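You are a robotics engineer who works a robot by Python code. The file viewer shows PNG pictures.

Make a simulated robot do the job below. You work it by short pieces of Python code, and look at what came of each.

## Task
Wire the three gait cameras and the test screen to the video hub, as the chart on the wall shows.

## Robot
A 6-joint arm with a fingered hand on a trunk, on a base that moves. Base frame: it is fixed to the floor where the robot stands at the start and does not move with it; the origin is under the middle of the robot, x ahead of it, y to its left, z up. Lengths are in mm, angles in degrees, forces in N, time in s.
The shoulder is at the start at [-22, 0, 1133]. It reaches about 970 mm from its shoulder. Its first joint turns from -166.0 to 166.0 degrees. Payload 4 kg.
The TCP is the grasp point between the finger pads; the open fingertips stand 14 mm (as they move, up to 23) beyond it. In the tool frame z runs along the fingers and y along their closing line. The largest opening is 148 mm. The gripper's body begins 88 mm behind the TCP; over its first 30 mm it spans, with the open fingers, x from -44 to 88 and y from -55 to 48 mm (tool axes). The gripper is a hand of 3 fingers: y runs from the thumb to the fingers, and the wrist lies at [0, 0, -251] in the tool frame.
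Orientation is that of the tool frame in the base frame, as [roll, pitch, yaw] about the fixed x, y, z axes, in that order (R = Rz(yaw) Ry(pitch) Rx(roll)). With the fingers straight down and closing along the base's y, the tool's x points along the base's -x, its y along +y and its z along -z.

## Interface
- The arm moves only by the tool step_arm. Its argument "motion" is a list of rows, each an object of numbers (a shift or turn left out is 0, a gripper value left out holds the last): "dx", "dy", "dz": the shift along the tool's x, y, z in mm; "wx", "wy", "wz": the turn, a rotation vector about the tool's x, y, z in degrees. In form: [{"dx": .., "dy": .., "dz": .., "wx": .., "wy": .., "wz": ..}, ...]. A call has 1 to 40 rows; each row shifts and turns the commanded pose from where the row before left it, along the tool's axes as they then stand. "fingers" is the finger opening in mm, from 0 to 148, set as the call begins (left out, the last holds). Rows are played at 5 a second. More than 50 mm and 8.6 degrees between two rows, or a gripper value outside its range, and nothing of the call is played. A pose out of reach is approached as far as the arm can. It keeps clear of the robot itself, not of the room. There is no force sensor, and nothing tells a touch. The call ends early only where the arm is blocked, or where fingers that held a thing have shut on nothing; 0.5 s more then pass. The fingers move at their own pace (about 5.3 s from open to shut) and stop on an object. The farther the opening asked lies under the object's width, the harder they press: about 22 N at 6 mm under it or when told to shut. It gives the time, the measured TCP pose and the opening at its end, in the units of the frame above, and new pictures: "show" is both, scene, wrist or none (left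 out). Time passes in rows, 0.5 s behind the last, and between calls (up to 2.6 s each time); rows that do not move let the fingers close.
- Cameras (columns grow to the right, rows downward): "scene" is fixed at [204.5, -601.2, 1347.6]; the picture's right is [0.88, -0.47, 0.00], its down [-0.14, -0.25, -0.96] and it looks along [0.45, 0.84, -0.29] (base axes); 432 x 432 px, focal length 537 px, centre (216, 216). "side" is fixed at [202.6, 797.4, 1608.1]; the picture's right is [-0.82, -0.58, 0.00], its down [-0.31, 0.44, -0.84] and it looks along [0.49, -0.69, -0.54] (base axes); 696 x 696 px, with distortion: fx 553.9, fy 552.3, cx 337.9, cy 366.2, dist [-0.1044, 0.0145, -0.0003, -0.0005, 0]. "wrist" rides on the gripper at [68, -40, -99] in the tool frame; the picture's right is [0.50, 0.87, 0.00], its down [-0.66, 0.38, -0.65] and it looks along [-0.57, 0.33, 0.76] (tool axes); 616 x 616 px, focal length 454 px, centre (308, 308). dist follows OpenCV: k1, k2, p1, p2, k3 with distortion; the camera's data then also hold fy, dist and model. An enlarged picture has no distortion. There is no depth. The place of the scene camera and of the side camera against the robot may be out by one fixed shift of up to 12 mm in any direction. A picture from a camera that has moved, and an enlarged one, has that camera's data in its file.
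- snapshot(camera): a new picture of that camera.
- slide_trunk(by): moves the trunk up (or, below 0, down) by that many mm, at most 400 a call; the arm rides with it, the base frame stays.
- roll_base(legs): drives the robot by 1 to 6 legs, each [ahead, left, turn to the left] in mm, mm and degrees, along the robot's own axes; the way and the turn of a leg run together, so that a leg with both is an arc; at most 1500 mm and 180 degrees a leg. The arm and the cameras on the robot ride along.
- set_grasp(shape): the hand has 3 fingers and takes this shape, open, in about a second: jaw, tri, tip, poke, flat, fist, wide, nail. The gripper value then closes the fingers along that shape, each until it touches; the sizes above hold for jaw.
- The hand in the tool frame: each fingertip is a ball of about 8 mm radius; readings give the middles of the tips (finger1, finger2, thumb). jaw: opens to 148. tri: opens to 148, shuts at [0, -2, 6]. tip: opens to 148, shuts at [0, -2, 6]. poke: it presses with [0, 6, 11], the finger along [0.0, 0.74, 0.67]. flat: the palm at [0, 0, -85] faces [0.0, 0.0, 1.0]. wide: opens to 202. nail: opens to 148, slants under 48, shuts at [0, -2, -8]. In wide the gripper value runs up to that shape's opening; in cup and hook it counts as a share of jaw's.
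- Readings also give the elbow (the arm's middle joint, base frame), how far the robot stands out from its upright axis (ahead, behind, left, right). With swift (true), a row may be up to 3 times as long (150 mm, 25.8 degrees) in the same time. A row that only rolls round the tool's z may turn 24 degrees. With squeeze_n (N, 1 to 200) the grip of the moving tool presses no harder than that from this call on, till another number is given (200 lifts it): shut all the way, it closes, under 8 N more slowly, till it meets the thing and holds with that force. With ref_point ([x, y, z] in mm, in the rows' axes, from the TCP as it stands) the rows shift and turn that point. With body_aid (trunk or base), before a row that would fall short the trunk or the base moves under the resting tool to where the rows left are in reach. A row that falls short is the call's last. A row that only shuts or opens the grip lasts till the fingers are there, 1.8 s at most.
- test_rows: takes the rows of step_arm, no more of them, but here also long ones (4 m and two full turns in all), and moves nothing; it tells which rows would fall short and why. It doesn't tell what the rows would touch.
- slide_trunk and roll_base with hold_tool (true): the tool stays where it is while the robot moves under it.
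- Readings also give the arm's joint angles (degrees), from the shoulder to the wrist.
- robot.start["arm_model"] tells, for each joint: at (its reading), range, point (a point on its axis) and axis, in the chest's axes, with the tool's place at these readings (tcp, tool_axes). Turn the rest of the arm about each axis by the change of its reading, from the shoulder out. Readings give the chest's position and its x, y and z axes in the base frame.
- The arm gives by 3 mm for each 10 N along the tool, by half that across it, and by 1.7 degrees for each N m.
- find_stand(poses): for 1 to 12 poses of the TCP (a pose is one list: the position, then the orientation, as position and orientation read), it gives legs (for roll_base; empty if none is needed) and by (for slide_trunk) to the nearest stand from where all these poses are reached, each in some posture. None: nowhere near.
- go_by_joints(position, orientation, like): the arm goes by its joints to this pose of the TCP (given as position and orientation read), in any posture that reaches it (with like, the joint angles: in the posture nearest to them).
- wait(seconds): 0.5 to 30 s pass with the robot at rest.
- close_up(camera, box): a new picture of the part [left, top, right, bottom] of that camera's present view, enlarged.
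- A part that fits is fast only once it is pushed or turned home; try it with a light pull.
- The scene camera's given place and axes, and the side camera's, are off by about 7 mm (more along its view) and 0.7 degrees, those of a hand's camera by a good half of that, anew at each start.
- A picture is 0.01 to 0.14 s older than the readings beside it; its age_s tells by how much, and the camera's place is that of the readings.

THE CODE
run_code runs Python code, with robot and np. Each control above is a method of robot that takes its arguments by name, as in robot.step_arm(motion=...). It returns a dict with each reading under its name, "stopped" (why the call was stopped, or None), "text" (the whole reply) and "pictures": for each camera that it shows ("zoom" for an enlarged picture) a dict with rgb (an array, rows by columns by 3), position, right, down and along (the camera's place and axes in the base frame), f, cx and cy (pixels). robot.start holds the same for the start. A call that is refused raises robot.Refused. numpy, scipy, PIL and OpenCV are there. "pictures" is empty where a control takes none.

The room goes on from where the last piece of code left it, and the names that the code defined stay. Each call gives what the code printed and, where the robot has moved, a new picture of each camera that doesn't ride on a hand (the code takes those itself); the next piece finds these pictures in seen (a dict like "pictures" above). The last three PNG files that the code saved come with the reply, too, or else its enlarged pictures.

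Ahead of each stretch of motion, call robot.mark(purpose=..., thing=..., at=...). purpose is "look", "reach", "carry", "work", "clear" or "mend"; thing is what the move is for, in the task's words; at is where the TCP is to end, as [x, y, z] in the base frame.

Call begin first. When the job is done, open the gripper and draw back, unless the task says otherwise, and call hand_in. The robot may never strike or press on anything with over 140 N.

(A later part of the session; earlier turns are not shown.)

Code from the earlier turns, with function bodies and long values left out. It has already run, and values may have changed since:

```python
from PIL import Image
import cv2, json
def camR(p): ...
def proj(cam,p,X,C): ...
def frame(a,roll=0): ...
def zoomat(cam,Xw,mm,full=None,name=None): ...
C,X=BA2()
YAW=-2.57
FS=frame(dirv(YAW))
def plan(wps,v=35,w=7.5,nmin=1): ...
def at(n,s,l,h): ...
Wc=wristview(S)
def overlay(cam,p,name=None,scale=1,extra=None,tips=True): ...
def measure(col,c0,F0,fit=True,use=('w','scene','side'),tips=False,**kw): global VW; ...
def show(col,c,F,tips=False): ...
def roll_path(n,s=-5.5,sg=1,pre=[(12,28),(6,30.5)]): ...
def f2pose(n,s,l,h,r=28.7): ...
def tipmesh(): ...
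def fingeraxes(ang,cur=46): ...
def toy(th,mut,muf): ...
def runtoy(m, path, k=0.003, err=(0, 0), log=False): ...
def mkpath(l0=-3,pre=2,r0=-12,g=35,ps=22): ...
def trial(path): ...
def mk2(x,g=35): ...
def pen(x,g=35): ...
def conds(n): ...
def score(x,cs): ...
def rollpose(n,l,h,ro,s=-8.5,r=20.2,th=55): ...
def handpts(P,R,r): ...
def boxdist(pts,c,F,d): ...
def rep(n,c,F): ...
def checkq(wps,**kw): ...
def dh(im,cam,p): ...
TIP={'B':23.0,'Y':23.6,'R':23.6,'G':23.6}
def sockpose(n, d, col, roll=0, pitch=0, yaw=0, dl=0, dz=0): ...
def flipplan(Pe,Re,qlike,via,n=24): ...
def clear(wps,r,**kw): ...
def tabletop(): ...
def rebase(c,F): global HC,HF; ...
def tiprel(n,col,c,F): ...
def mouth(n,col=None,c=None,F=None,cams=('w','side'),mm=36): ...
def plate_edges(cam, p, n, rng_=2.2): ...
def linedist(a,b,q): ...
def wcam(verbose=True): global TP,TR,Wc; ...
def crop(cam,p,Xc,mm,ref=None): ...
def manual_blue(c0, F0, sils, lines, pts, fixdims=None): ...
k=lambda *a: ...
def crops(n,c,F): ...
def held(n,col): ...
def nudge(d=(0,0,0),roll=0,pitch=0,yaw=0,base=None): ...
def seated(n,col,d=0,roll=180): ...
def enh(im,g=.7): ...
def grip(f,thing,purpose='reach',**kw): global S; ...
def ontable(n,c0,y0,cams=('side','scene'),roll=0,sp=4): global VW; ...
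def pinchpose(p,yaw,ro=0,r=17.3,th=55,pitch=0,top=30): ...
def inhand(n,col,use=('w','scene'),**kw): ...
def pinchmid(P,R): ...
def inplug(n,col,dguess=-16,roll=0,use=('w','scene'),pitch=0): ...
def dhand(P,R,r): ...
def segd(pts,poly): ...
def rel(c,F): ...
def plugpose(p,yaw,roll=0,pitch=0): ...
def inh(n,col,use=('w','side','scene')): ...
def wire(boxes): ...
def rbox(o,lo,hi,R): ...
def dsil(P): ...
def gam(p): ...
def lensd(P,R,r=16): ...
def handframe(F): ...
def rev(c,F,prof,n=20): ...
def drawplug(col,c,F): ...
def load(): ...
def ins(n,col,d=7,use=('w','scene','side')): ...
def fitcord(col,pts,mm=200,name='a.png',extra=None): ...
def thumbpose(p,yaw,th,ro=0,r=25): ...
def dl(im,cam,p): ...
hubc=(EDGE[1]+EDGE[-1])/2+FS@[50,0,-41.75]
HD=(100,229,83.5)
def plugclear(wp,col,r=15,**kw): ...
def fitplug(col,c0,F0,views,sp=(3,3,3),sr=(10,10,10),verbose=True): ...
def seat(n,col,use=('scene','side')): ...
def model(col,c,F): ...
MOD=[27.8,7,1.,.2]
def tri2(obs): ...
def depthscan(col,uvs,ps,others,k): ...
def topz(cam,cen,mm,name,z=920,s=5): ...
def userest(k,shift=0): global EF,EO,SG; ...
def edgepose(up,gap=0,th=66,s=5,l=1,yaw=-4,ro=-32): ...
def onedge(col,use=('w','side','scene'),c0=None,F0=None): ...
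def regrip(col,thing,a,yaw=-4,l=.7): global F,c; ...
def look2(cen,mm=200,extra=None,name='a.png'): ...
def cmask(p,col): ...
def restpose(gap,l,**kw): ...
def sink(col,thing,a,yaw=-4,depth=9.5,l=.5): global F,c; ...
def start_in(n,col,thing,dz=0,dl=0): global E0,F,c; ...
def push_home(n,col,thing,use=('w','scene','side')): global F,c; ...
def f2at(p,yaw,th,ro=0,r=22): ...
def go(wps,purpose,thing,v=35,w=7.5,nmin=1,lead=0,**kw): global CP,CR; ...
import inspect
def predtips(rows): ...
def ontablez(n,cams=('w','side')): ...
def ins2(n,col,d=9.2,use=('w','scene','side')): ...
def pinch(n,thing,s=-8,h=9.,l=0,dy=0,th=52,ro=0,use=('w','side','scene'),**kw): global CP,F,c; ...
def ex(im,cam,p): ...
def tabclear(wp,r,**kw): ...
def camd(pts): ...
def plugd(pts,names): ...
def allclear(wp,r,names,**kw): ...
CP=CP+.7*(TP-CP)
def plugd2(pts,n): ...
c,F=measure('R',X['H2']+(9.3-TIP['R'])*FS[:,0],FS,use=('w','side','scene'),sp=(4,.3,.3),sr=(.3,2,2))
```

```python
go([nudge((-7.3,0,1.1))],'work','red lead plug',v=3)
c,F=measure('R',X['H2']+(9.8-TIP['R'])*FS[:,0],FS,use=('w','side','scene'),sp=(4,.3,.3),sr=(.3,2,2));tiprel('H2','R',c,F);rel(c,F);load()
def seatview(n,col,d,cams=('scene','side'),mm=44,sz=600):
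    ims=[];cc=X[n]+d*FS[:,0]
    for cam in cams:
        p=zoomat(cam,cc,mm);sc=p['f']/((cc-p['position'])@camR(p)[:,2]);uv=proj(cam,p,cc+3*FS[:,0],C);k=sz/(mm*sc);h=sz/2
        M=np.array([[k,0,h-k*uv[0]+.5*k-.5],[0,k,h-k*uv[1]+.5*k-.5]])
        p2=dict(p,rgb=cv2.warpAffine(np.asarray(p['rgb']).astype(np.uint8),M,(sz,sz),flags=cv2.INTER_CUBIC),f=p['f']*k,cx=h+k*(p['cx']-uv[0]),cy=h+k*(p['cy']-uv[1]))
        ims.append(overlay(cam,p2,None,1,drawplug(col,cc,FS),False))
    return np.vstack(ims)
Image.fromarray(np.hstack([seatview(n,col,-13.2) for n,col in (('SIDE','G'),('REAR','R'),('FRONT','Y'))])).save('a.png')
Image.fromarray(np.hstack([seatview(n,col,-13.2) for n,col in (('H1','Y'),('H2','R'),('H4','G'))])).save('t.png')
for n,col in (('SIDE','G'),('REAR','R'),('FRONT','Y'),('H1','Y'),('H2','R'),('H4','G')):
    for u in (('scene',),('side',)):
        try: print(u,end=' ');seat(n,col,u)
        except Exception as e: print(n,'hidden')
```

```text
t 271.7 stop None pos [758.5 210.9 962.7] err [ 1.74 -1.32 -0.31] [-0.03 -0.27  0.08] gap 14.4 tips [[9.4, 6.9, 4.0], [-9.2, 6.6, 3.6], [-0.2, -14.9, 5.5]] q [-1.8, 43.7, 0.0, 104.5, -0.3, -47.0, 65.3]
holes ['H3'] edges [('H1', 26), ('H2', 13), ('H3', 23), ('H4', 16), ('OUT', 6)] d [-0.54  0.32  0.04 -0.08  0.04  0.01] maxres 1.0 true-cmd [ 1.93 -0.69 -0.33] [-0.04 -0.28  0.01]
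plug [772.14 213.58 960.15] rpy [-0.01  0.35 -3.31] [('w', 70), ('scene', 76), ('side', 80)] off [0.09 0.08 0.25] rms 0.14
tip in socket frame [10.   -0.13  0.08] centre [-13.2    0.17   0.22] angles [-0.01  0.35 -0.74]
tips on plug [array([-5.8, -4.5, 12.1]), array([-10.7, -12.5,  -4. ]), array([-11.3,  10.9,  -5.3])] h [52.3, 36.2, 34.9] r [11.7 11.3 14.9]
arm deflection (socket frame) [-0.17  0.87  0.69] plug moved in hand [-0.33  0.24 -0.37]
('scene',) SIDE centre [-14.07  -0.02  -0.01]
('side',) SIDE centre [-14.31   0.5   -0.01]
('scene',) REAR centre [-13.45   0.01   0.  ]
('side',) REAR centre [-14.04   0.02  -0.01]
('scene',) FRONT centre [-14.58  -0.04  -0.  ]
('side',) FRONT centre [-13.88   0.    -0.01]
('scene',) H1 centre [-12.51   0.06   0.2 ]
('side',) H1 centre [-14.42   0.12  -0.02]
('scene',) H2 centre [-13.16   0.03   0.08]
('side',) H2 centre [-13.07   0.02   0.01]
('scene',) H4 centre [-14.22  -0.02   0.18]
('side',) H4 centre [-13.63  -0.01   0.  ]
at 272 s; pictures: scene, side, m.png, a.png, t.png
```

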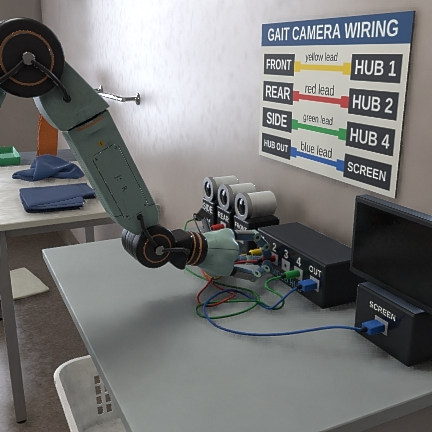

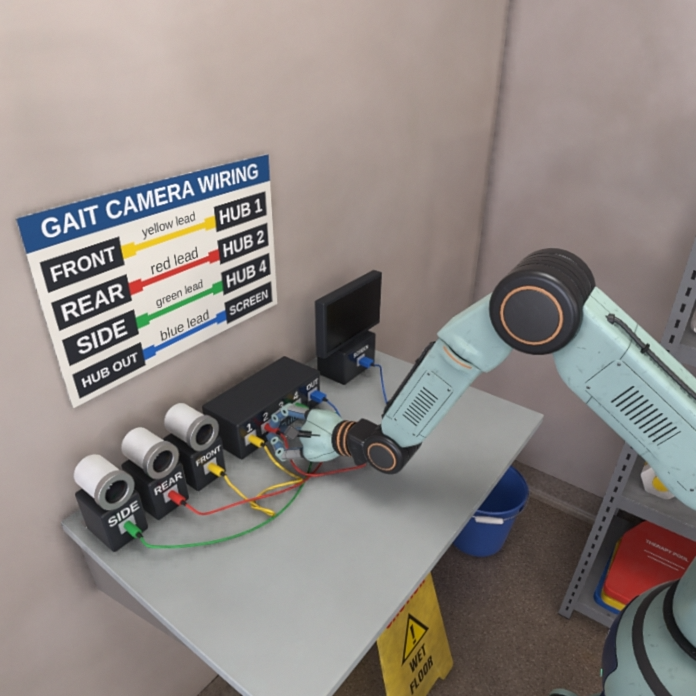

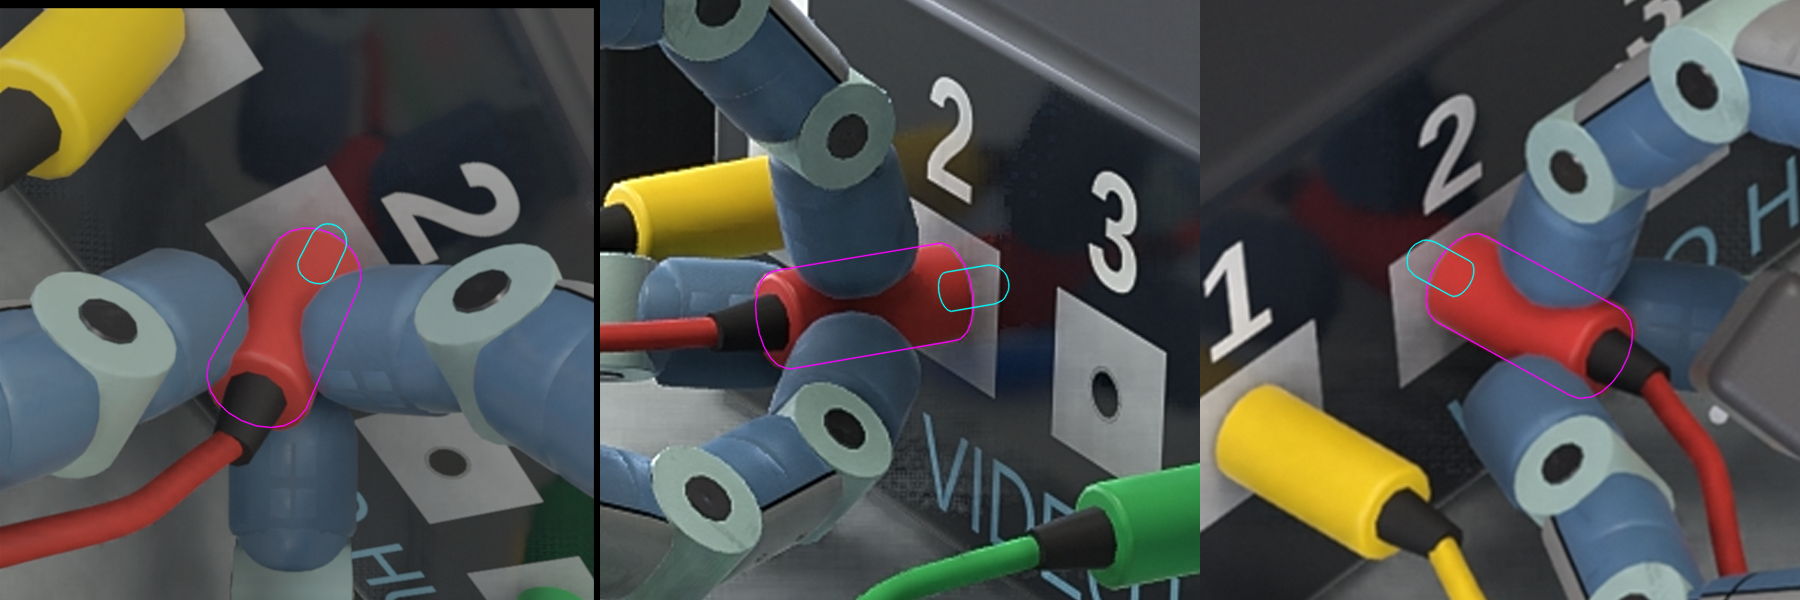

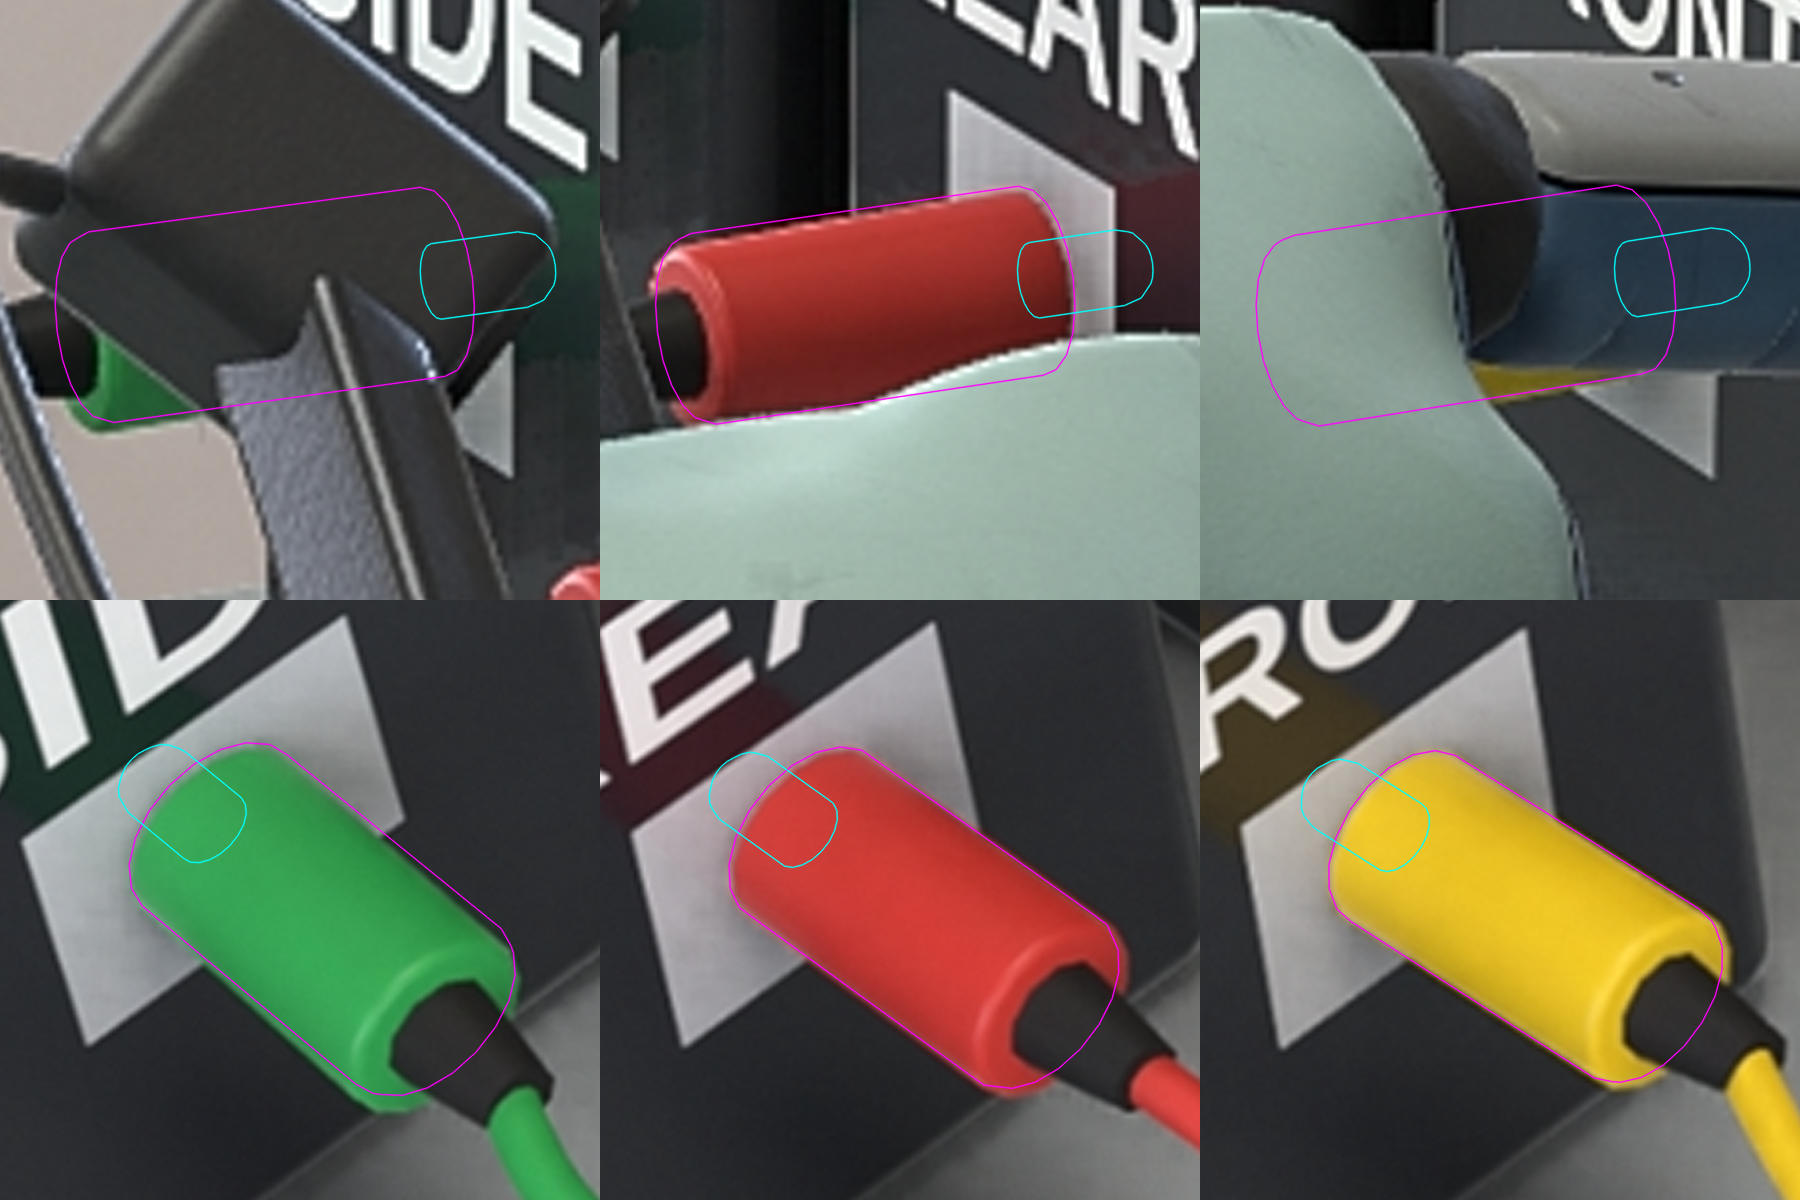

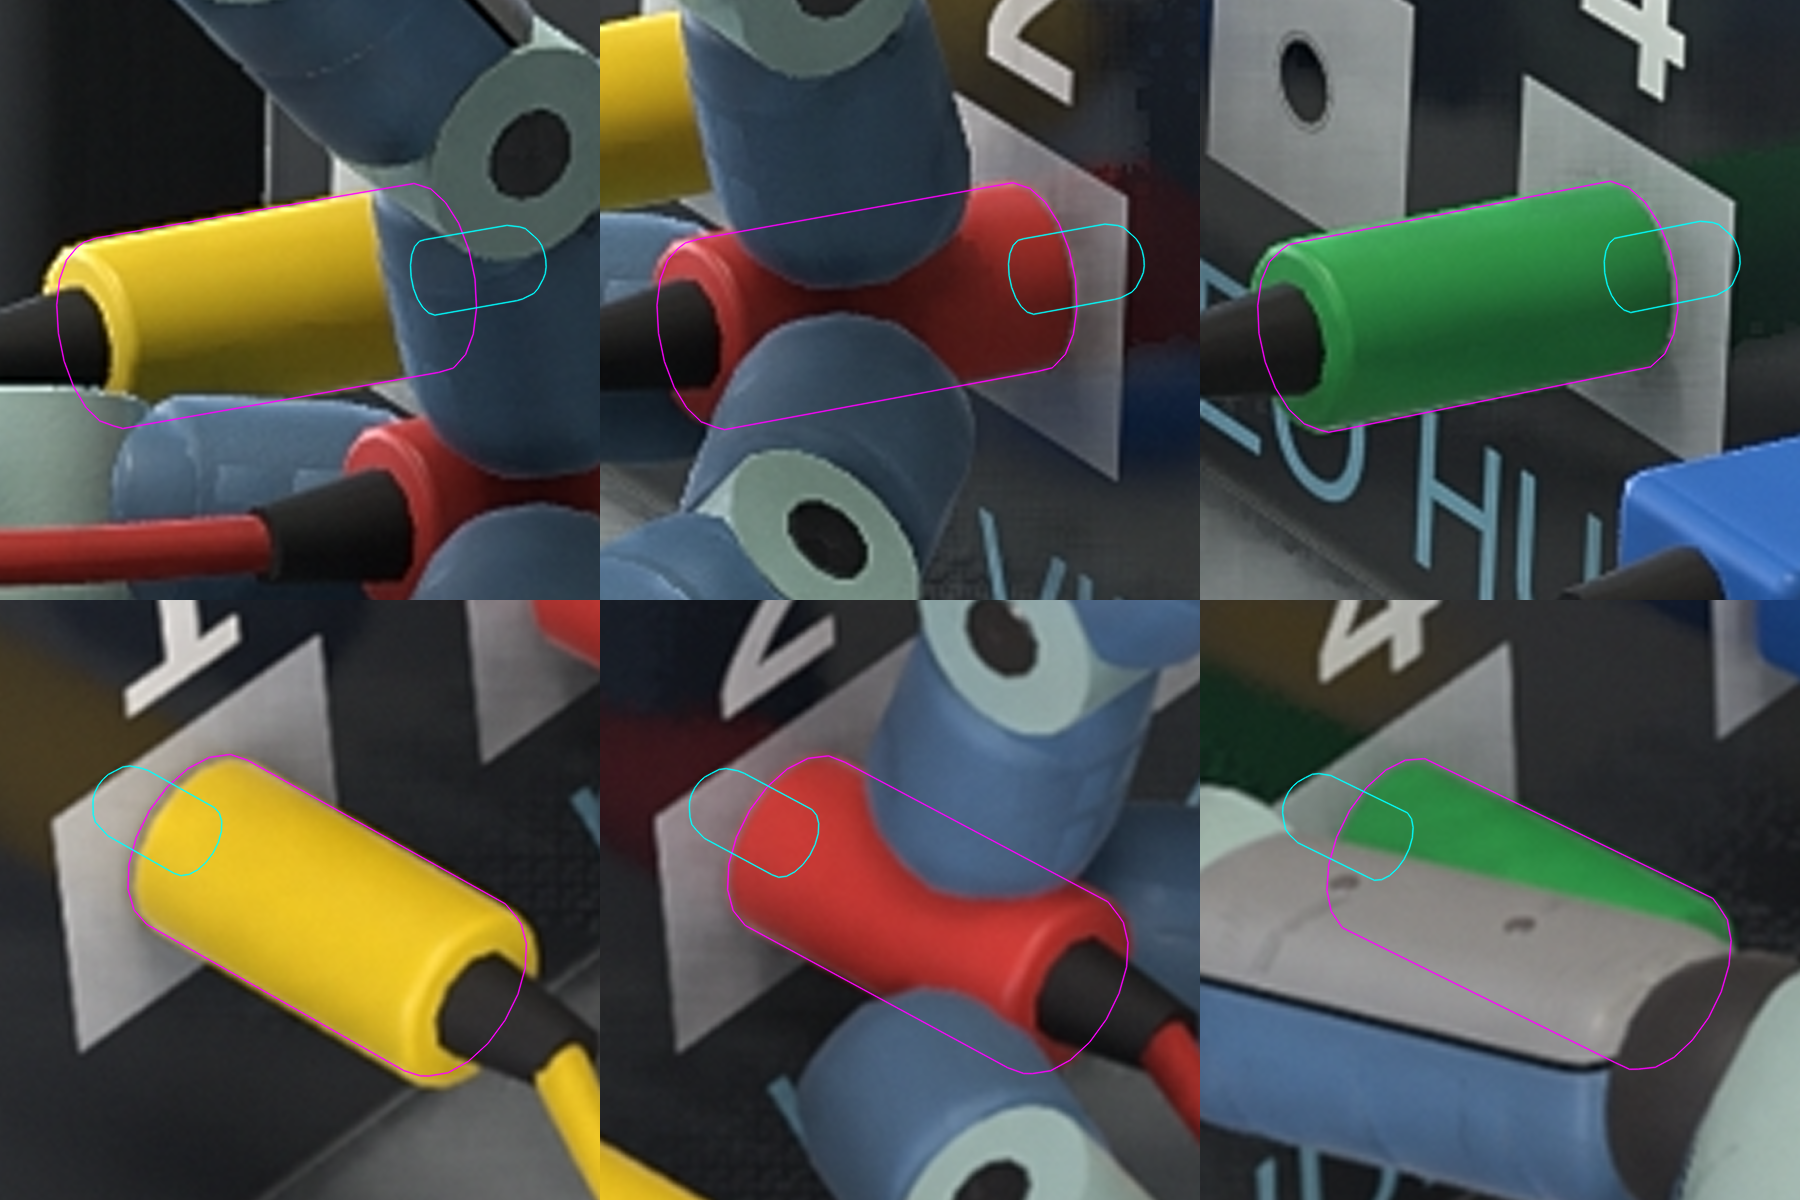

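```python
wp=[nudge((-3,-1,8)),nudge((-22,0,50),0,4,0)]
print([plugd2(handpts(P,R,19),'H1') for P,R in plan(wp,16,6)[0]])
go(wp,'clear','red lead plug',v=16,w=6,lead=3,fingers=25)
wcam()
Image.fromarray(np.hstack([seatview(n,col,-13.4) for n,col in (('SIDE','G'),('REAR','R'),('FRONT','Y'))])).save('a.png')
Image.fromarray(np.hstack([seatview(n,col,-13.4) for n,col in (('H1','Y'),('H2','R'),('H4','G'))])).save('t.png')
for n,col in (('SIDE','G'),('REAR','R'),('FRONT','Y'),('H1','Y'),('H2','R'),('H4','G')):
    for u in (('scene',),('side',)):
        try: print(u,end=' ');seat(n,col,u)
        except Exception as e: print(n,'hidden')
overlay('w',Wc,'m.png',1.5,None,False);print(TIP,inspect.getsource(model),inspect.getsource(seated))
```

```text
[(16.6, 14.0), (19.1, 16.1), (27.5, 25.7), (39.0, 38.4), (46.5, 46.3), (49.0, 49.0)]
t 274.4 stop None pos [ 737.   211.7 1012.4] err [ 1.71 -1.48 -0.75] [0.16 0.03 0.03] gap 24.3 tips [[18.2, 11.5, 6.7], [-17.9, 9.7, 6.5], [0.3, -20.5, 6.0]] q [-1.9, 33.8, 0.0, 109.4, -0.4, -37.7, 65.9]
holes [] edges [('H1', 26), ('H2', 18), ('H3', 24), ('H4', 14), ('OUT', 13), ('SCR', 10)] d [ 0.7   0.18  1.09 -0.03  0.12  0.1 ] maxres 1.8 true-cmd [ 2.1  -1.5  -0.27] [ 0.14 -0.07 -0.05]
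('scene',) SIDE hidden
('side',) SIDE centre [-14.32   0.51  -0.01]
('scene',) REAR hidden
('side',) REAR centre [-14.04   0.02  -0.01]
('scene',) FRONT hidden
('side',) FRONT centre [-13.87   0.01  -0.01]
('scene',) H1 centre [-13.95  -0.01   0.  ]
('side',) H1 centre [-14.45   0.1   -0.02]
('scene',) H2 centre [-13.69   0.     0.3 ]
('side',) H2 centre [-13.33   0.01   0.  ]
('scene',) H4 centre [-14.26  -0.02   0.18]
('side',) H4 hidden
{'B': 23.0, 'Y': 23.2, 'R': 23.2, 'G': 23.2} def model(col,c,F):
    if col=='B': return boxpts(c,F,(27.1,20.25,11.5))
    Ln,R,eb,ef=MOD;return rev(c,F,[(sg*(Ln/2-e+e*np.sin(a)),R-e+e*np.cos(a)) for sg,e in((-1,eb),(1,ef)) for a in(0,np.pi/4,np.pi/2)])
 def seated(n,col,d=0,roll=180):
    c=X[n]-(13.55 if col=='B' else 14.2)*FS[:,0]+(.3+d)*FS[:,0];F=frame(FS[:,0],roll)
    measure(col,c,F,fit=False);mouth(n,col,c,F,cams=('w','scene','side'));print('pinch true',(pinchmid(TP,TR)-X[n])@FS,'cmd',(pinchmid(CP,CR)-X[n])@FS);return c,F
at 274 s; pictures: scene, side, a.png, t.png, m.png
```

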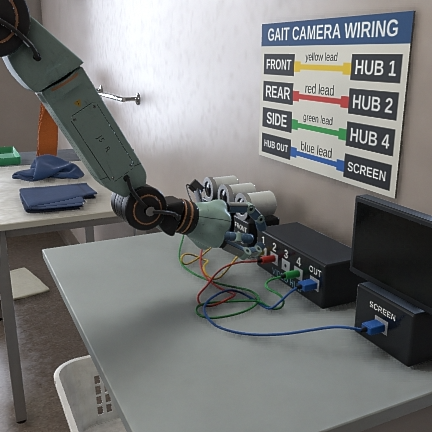

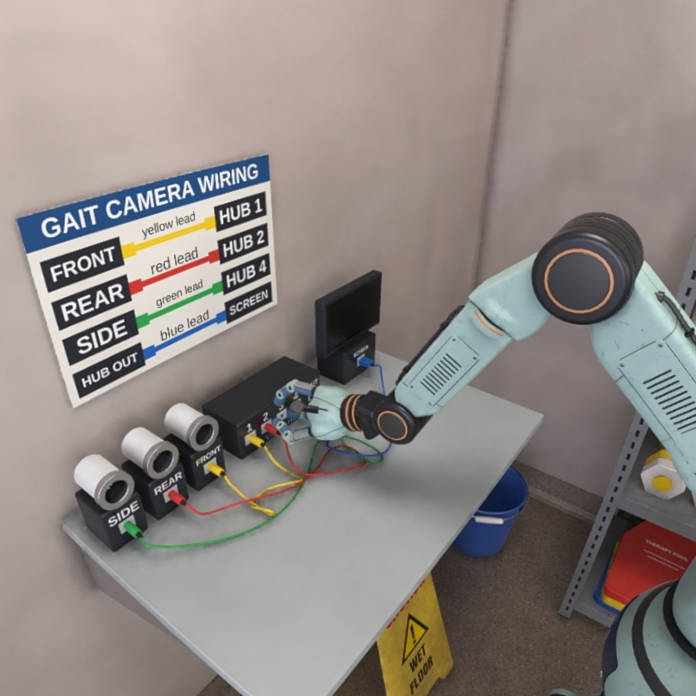

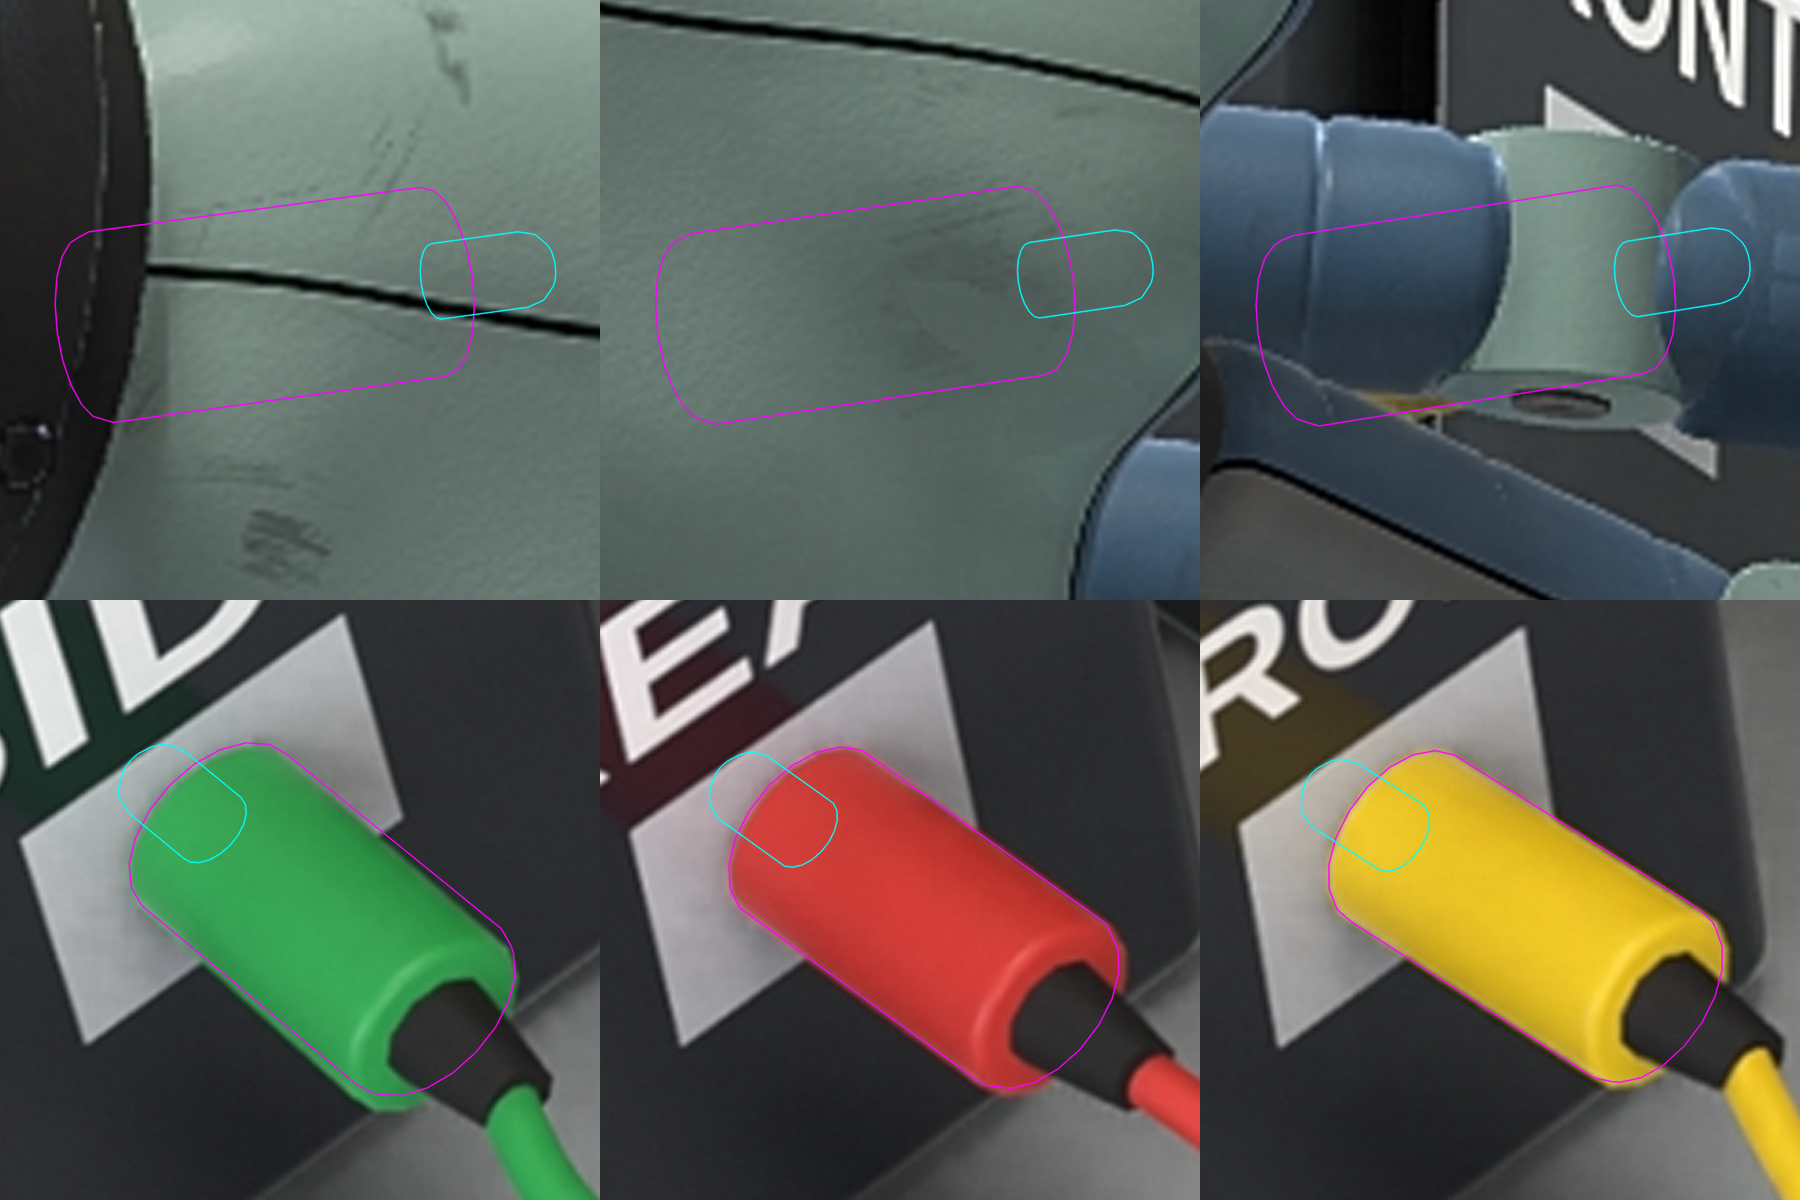

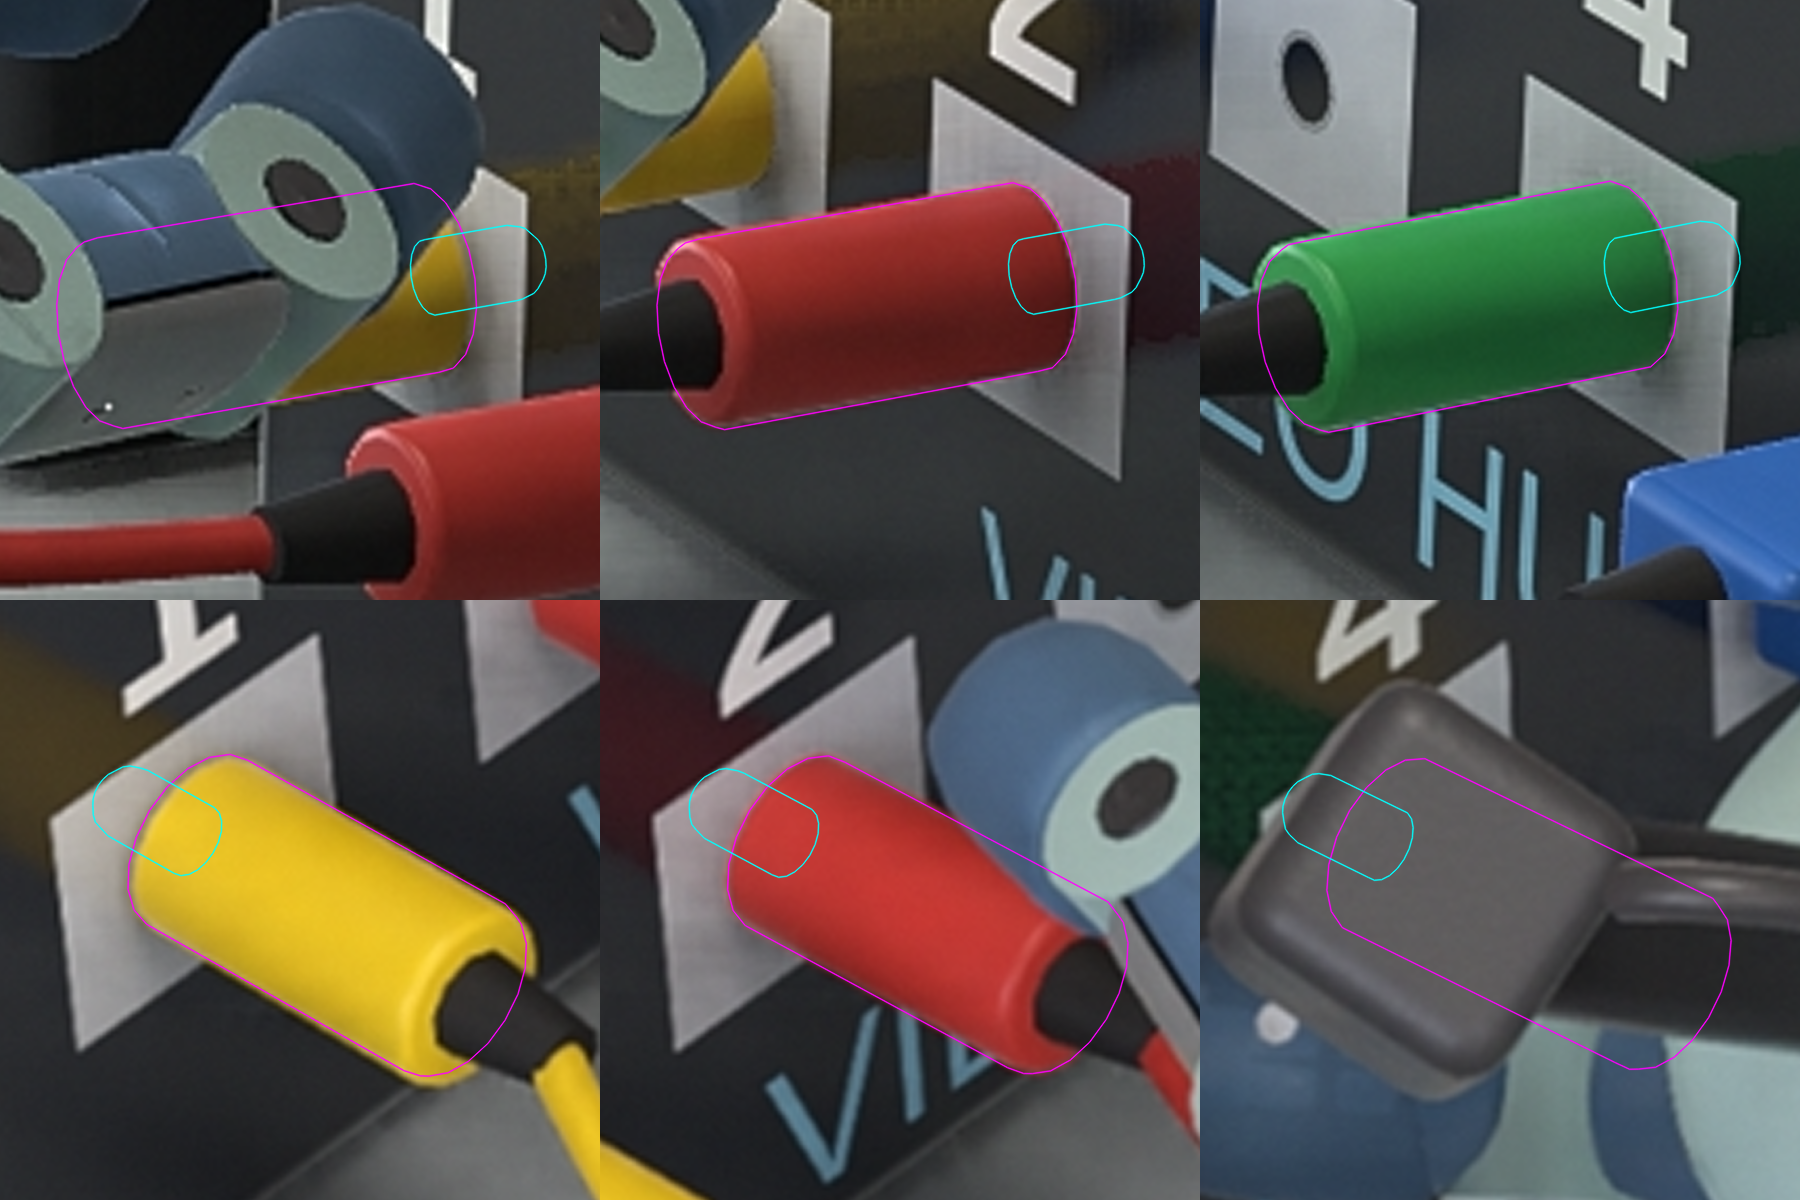

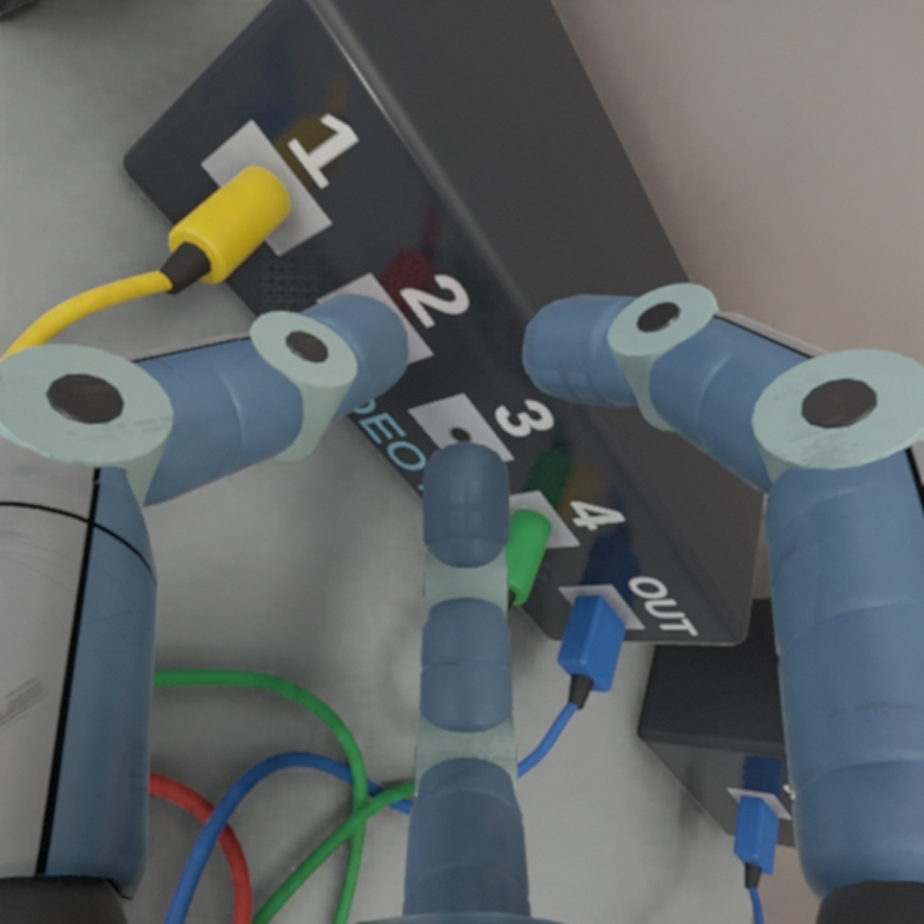

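```python
Image.fromarray(np.hstack([seatview(n,'B',-13.55,mm=50) for n in ('OUT','SCR')])).save('a.png')
for n in ('OUT','SCR'):
    for u in (('scene',),('side',)):
        try: print(u,end=' ');seat(n,'B',u)
        except Exception as e: print(n,'hidden')
ims=[]
for n,col,d in (('H1','Y',-13.4),('H4','G',-13.4),('OUT','B',-13.55)):
    p=zoomat('wrist',X[n]-12*FS[:,0],60,Wc);ims.append(overlay('w',p,None,1,drawplug(col,X[n]+d*FS[:,0],FS),False))
    c_,F_=fitplug(col,X[n]-13.8*FS[:,0],FS,[('w',p)],sp=(3,.02,.02),sr=(.3,.1,.1),verbose=False);print(n,(c_-X[n])@FS)
Image.fromarray(np.hstack(ims)).save('t.png');print(MOD)
```

```text
('scene',) OUT centre [-13.56  -0.01  -0.01]
('side',) OUT centre [-14.02  -0.02   0.  ]
('scene',) SCR centre [-13.89  -0.01   0.  ]
('side',) SCR centre [-13.75  -0.01   0.  ]
H1 [-14.14   0.14   0.  ]
H4 [-13.76   0.     0.  ]
OUT [-13.97  -0.02   0.01]
[27.8, 7, 1.0, 0.2]
at 274 s; pictures: a.png, t.png
```

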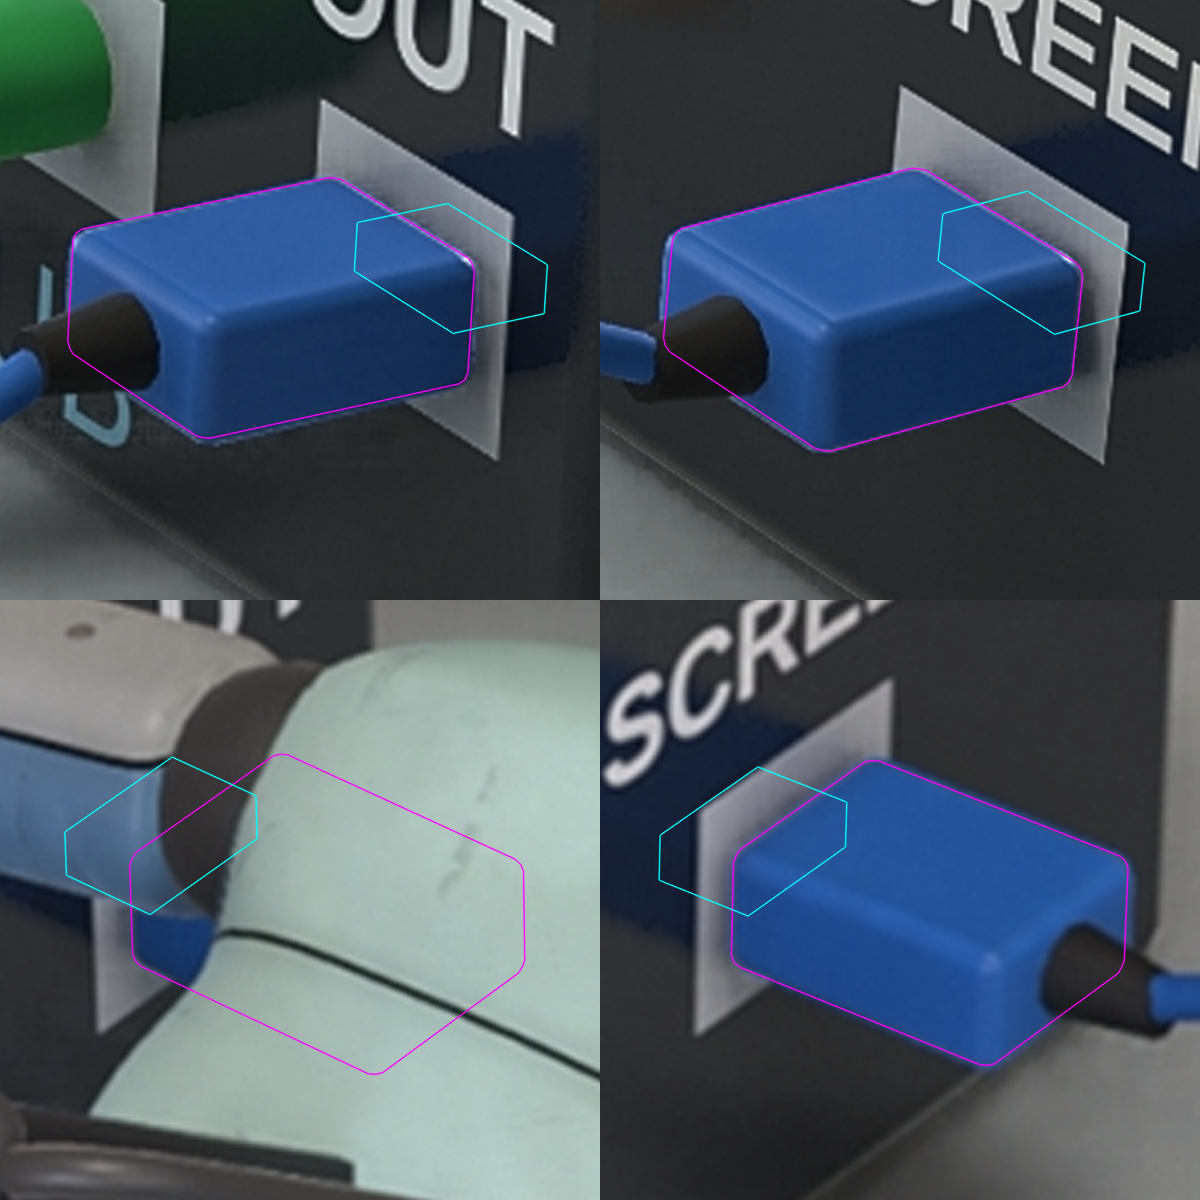

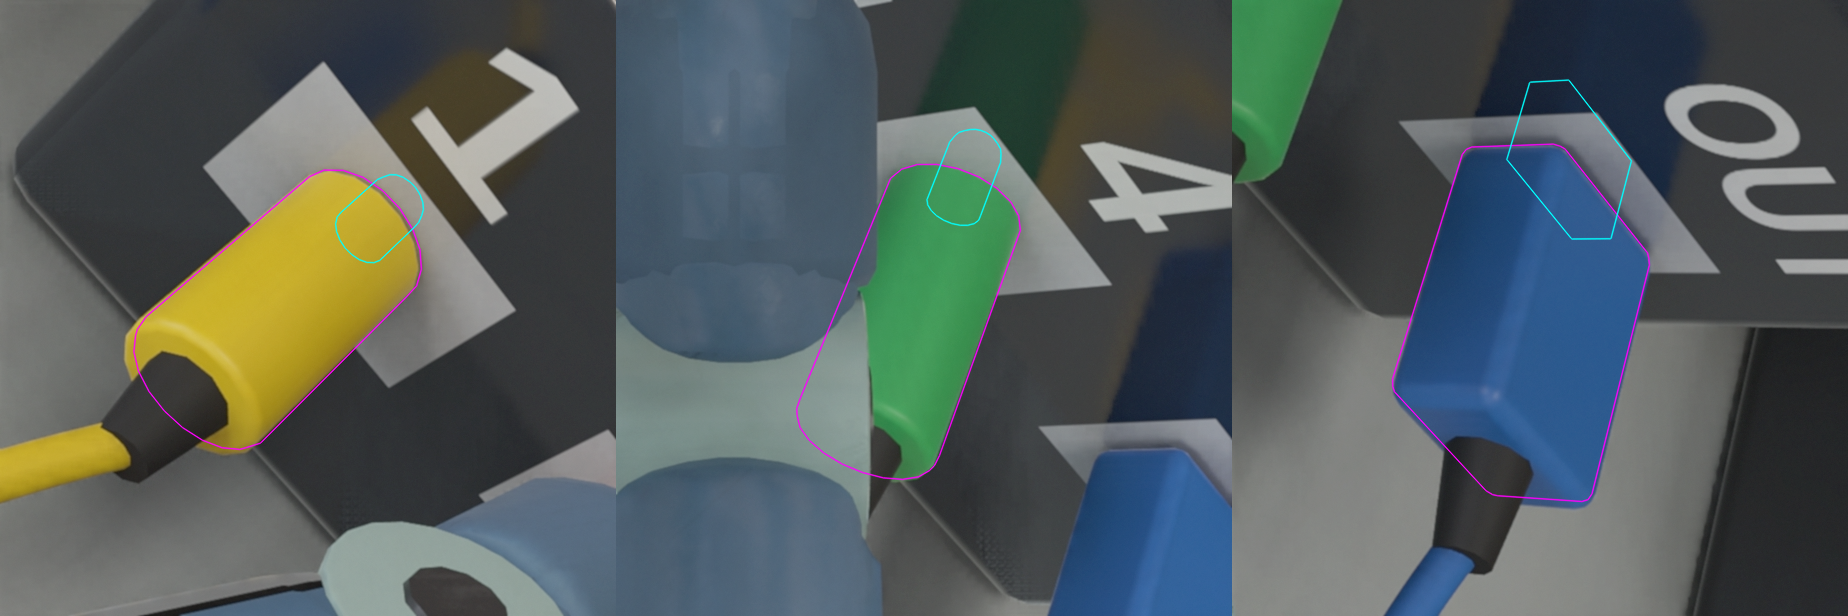

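```python
def holdpose(n,back=0,up=0,th=69,s=-8.5,ro=0):
    return pinchpose(X[n]+FS@[-14+s-back,0,-5.5+up],YAW,ro=ro,r=12.5,th=th)
CP=CP+.6*(TP-CP)
wp=[holdpose('H1',8,30),holdpose('H1',2,10),holdpose('H1')]
checkq(wp,v=12,w=5);o=plan(wp,12,5)[0];print([plugd2(handpts(P,R,20.5),'H1')[0] for P,R in o],[plugd2(handpts(P,R,20.5),'H2')[1] for P,R in o],[round(boxdist(handpts(P,R,20.5),hubc,FS,HD)) for P,R in o])
go(wp,'reach','yellow lead plug',v=12,w=5)
wcam();c,F=X['H1']-14.1*FS[:,0],FS;rel(c,F);look2(X['H1']-20*FS[:,0],110)
```

```text
n 10 q end [ -9.  44. 102.  16. -43.  51.] min [ -9.  34. 102.   1. -43.  50.] max [ -3.  44. 109.  17. -38.  64.] min|J6| 38.0
[46.0, 40.9, 34.2, 29.3, 25.2, 20.4, 13.7, 10.8, 12.1, 12.5] [40.7, 37.4, 34.0, 30.8, 26.9, 21.4, 13.4, 9.5, 11.7, 13.0] [43, 42, 37, 32, 27, 21, 17, 15, 13, 13]
t 276.8 stop None pos [759.9 257.2 964.1] err [-1.48  1.21  1.72] [-0.06  0.18  0.05] gap 24.8 tips [[18.2, 11.5, 6.7], [-14.3, 10.4, 4.9], [0.3, -20.5, 6.0]] q [-8.9, 43.2, 0.0, 102.3, 16.5, -42.3, 50.7]
holes ['H3'] edges [('H1', 12), ('H2', 23), ('H3', 29), ('H4', 11), ('OUT', 8)] d [ 0.87 -0.41 -1.07  0.02  0.08  0.09] maxres 2.1 true-cmd [-1.22 -0.04  1.26] [-0.11  0.09  0.  ]
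tips on plug [array([ 1. , -0.9, 21.4]), array([-11. , -16.3,  -4.7]), array([-11. ,  17.8,  -7.8])] h [61.3, 35.2, 32.1] r [21.5 17.7 20.5]
at 277 s; pictures: scene, side, a.png
```

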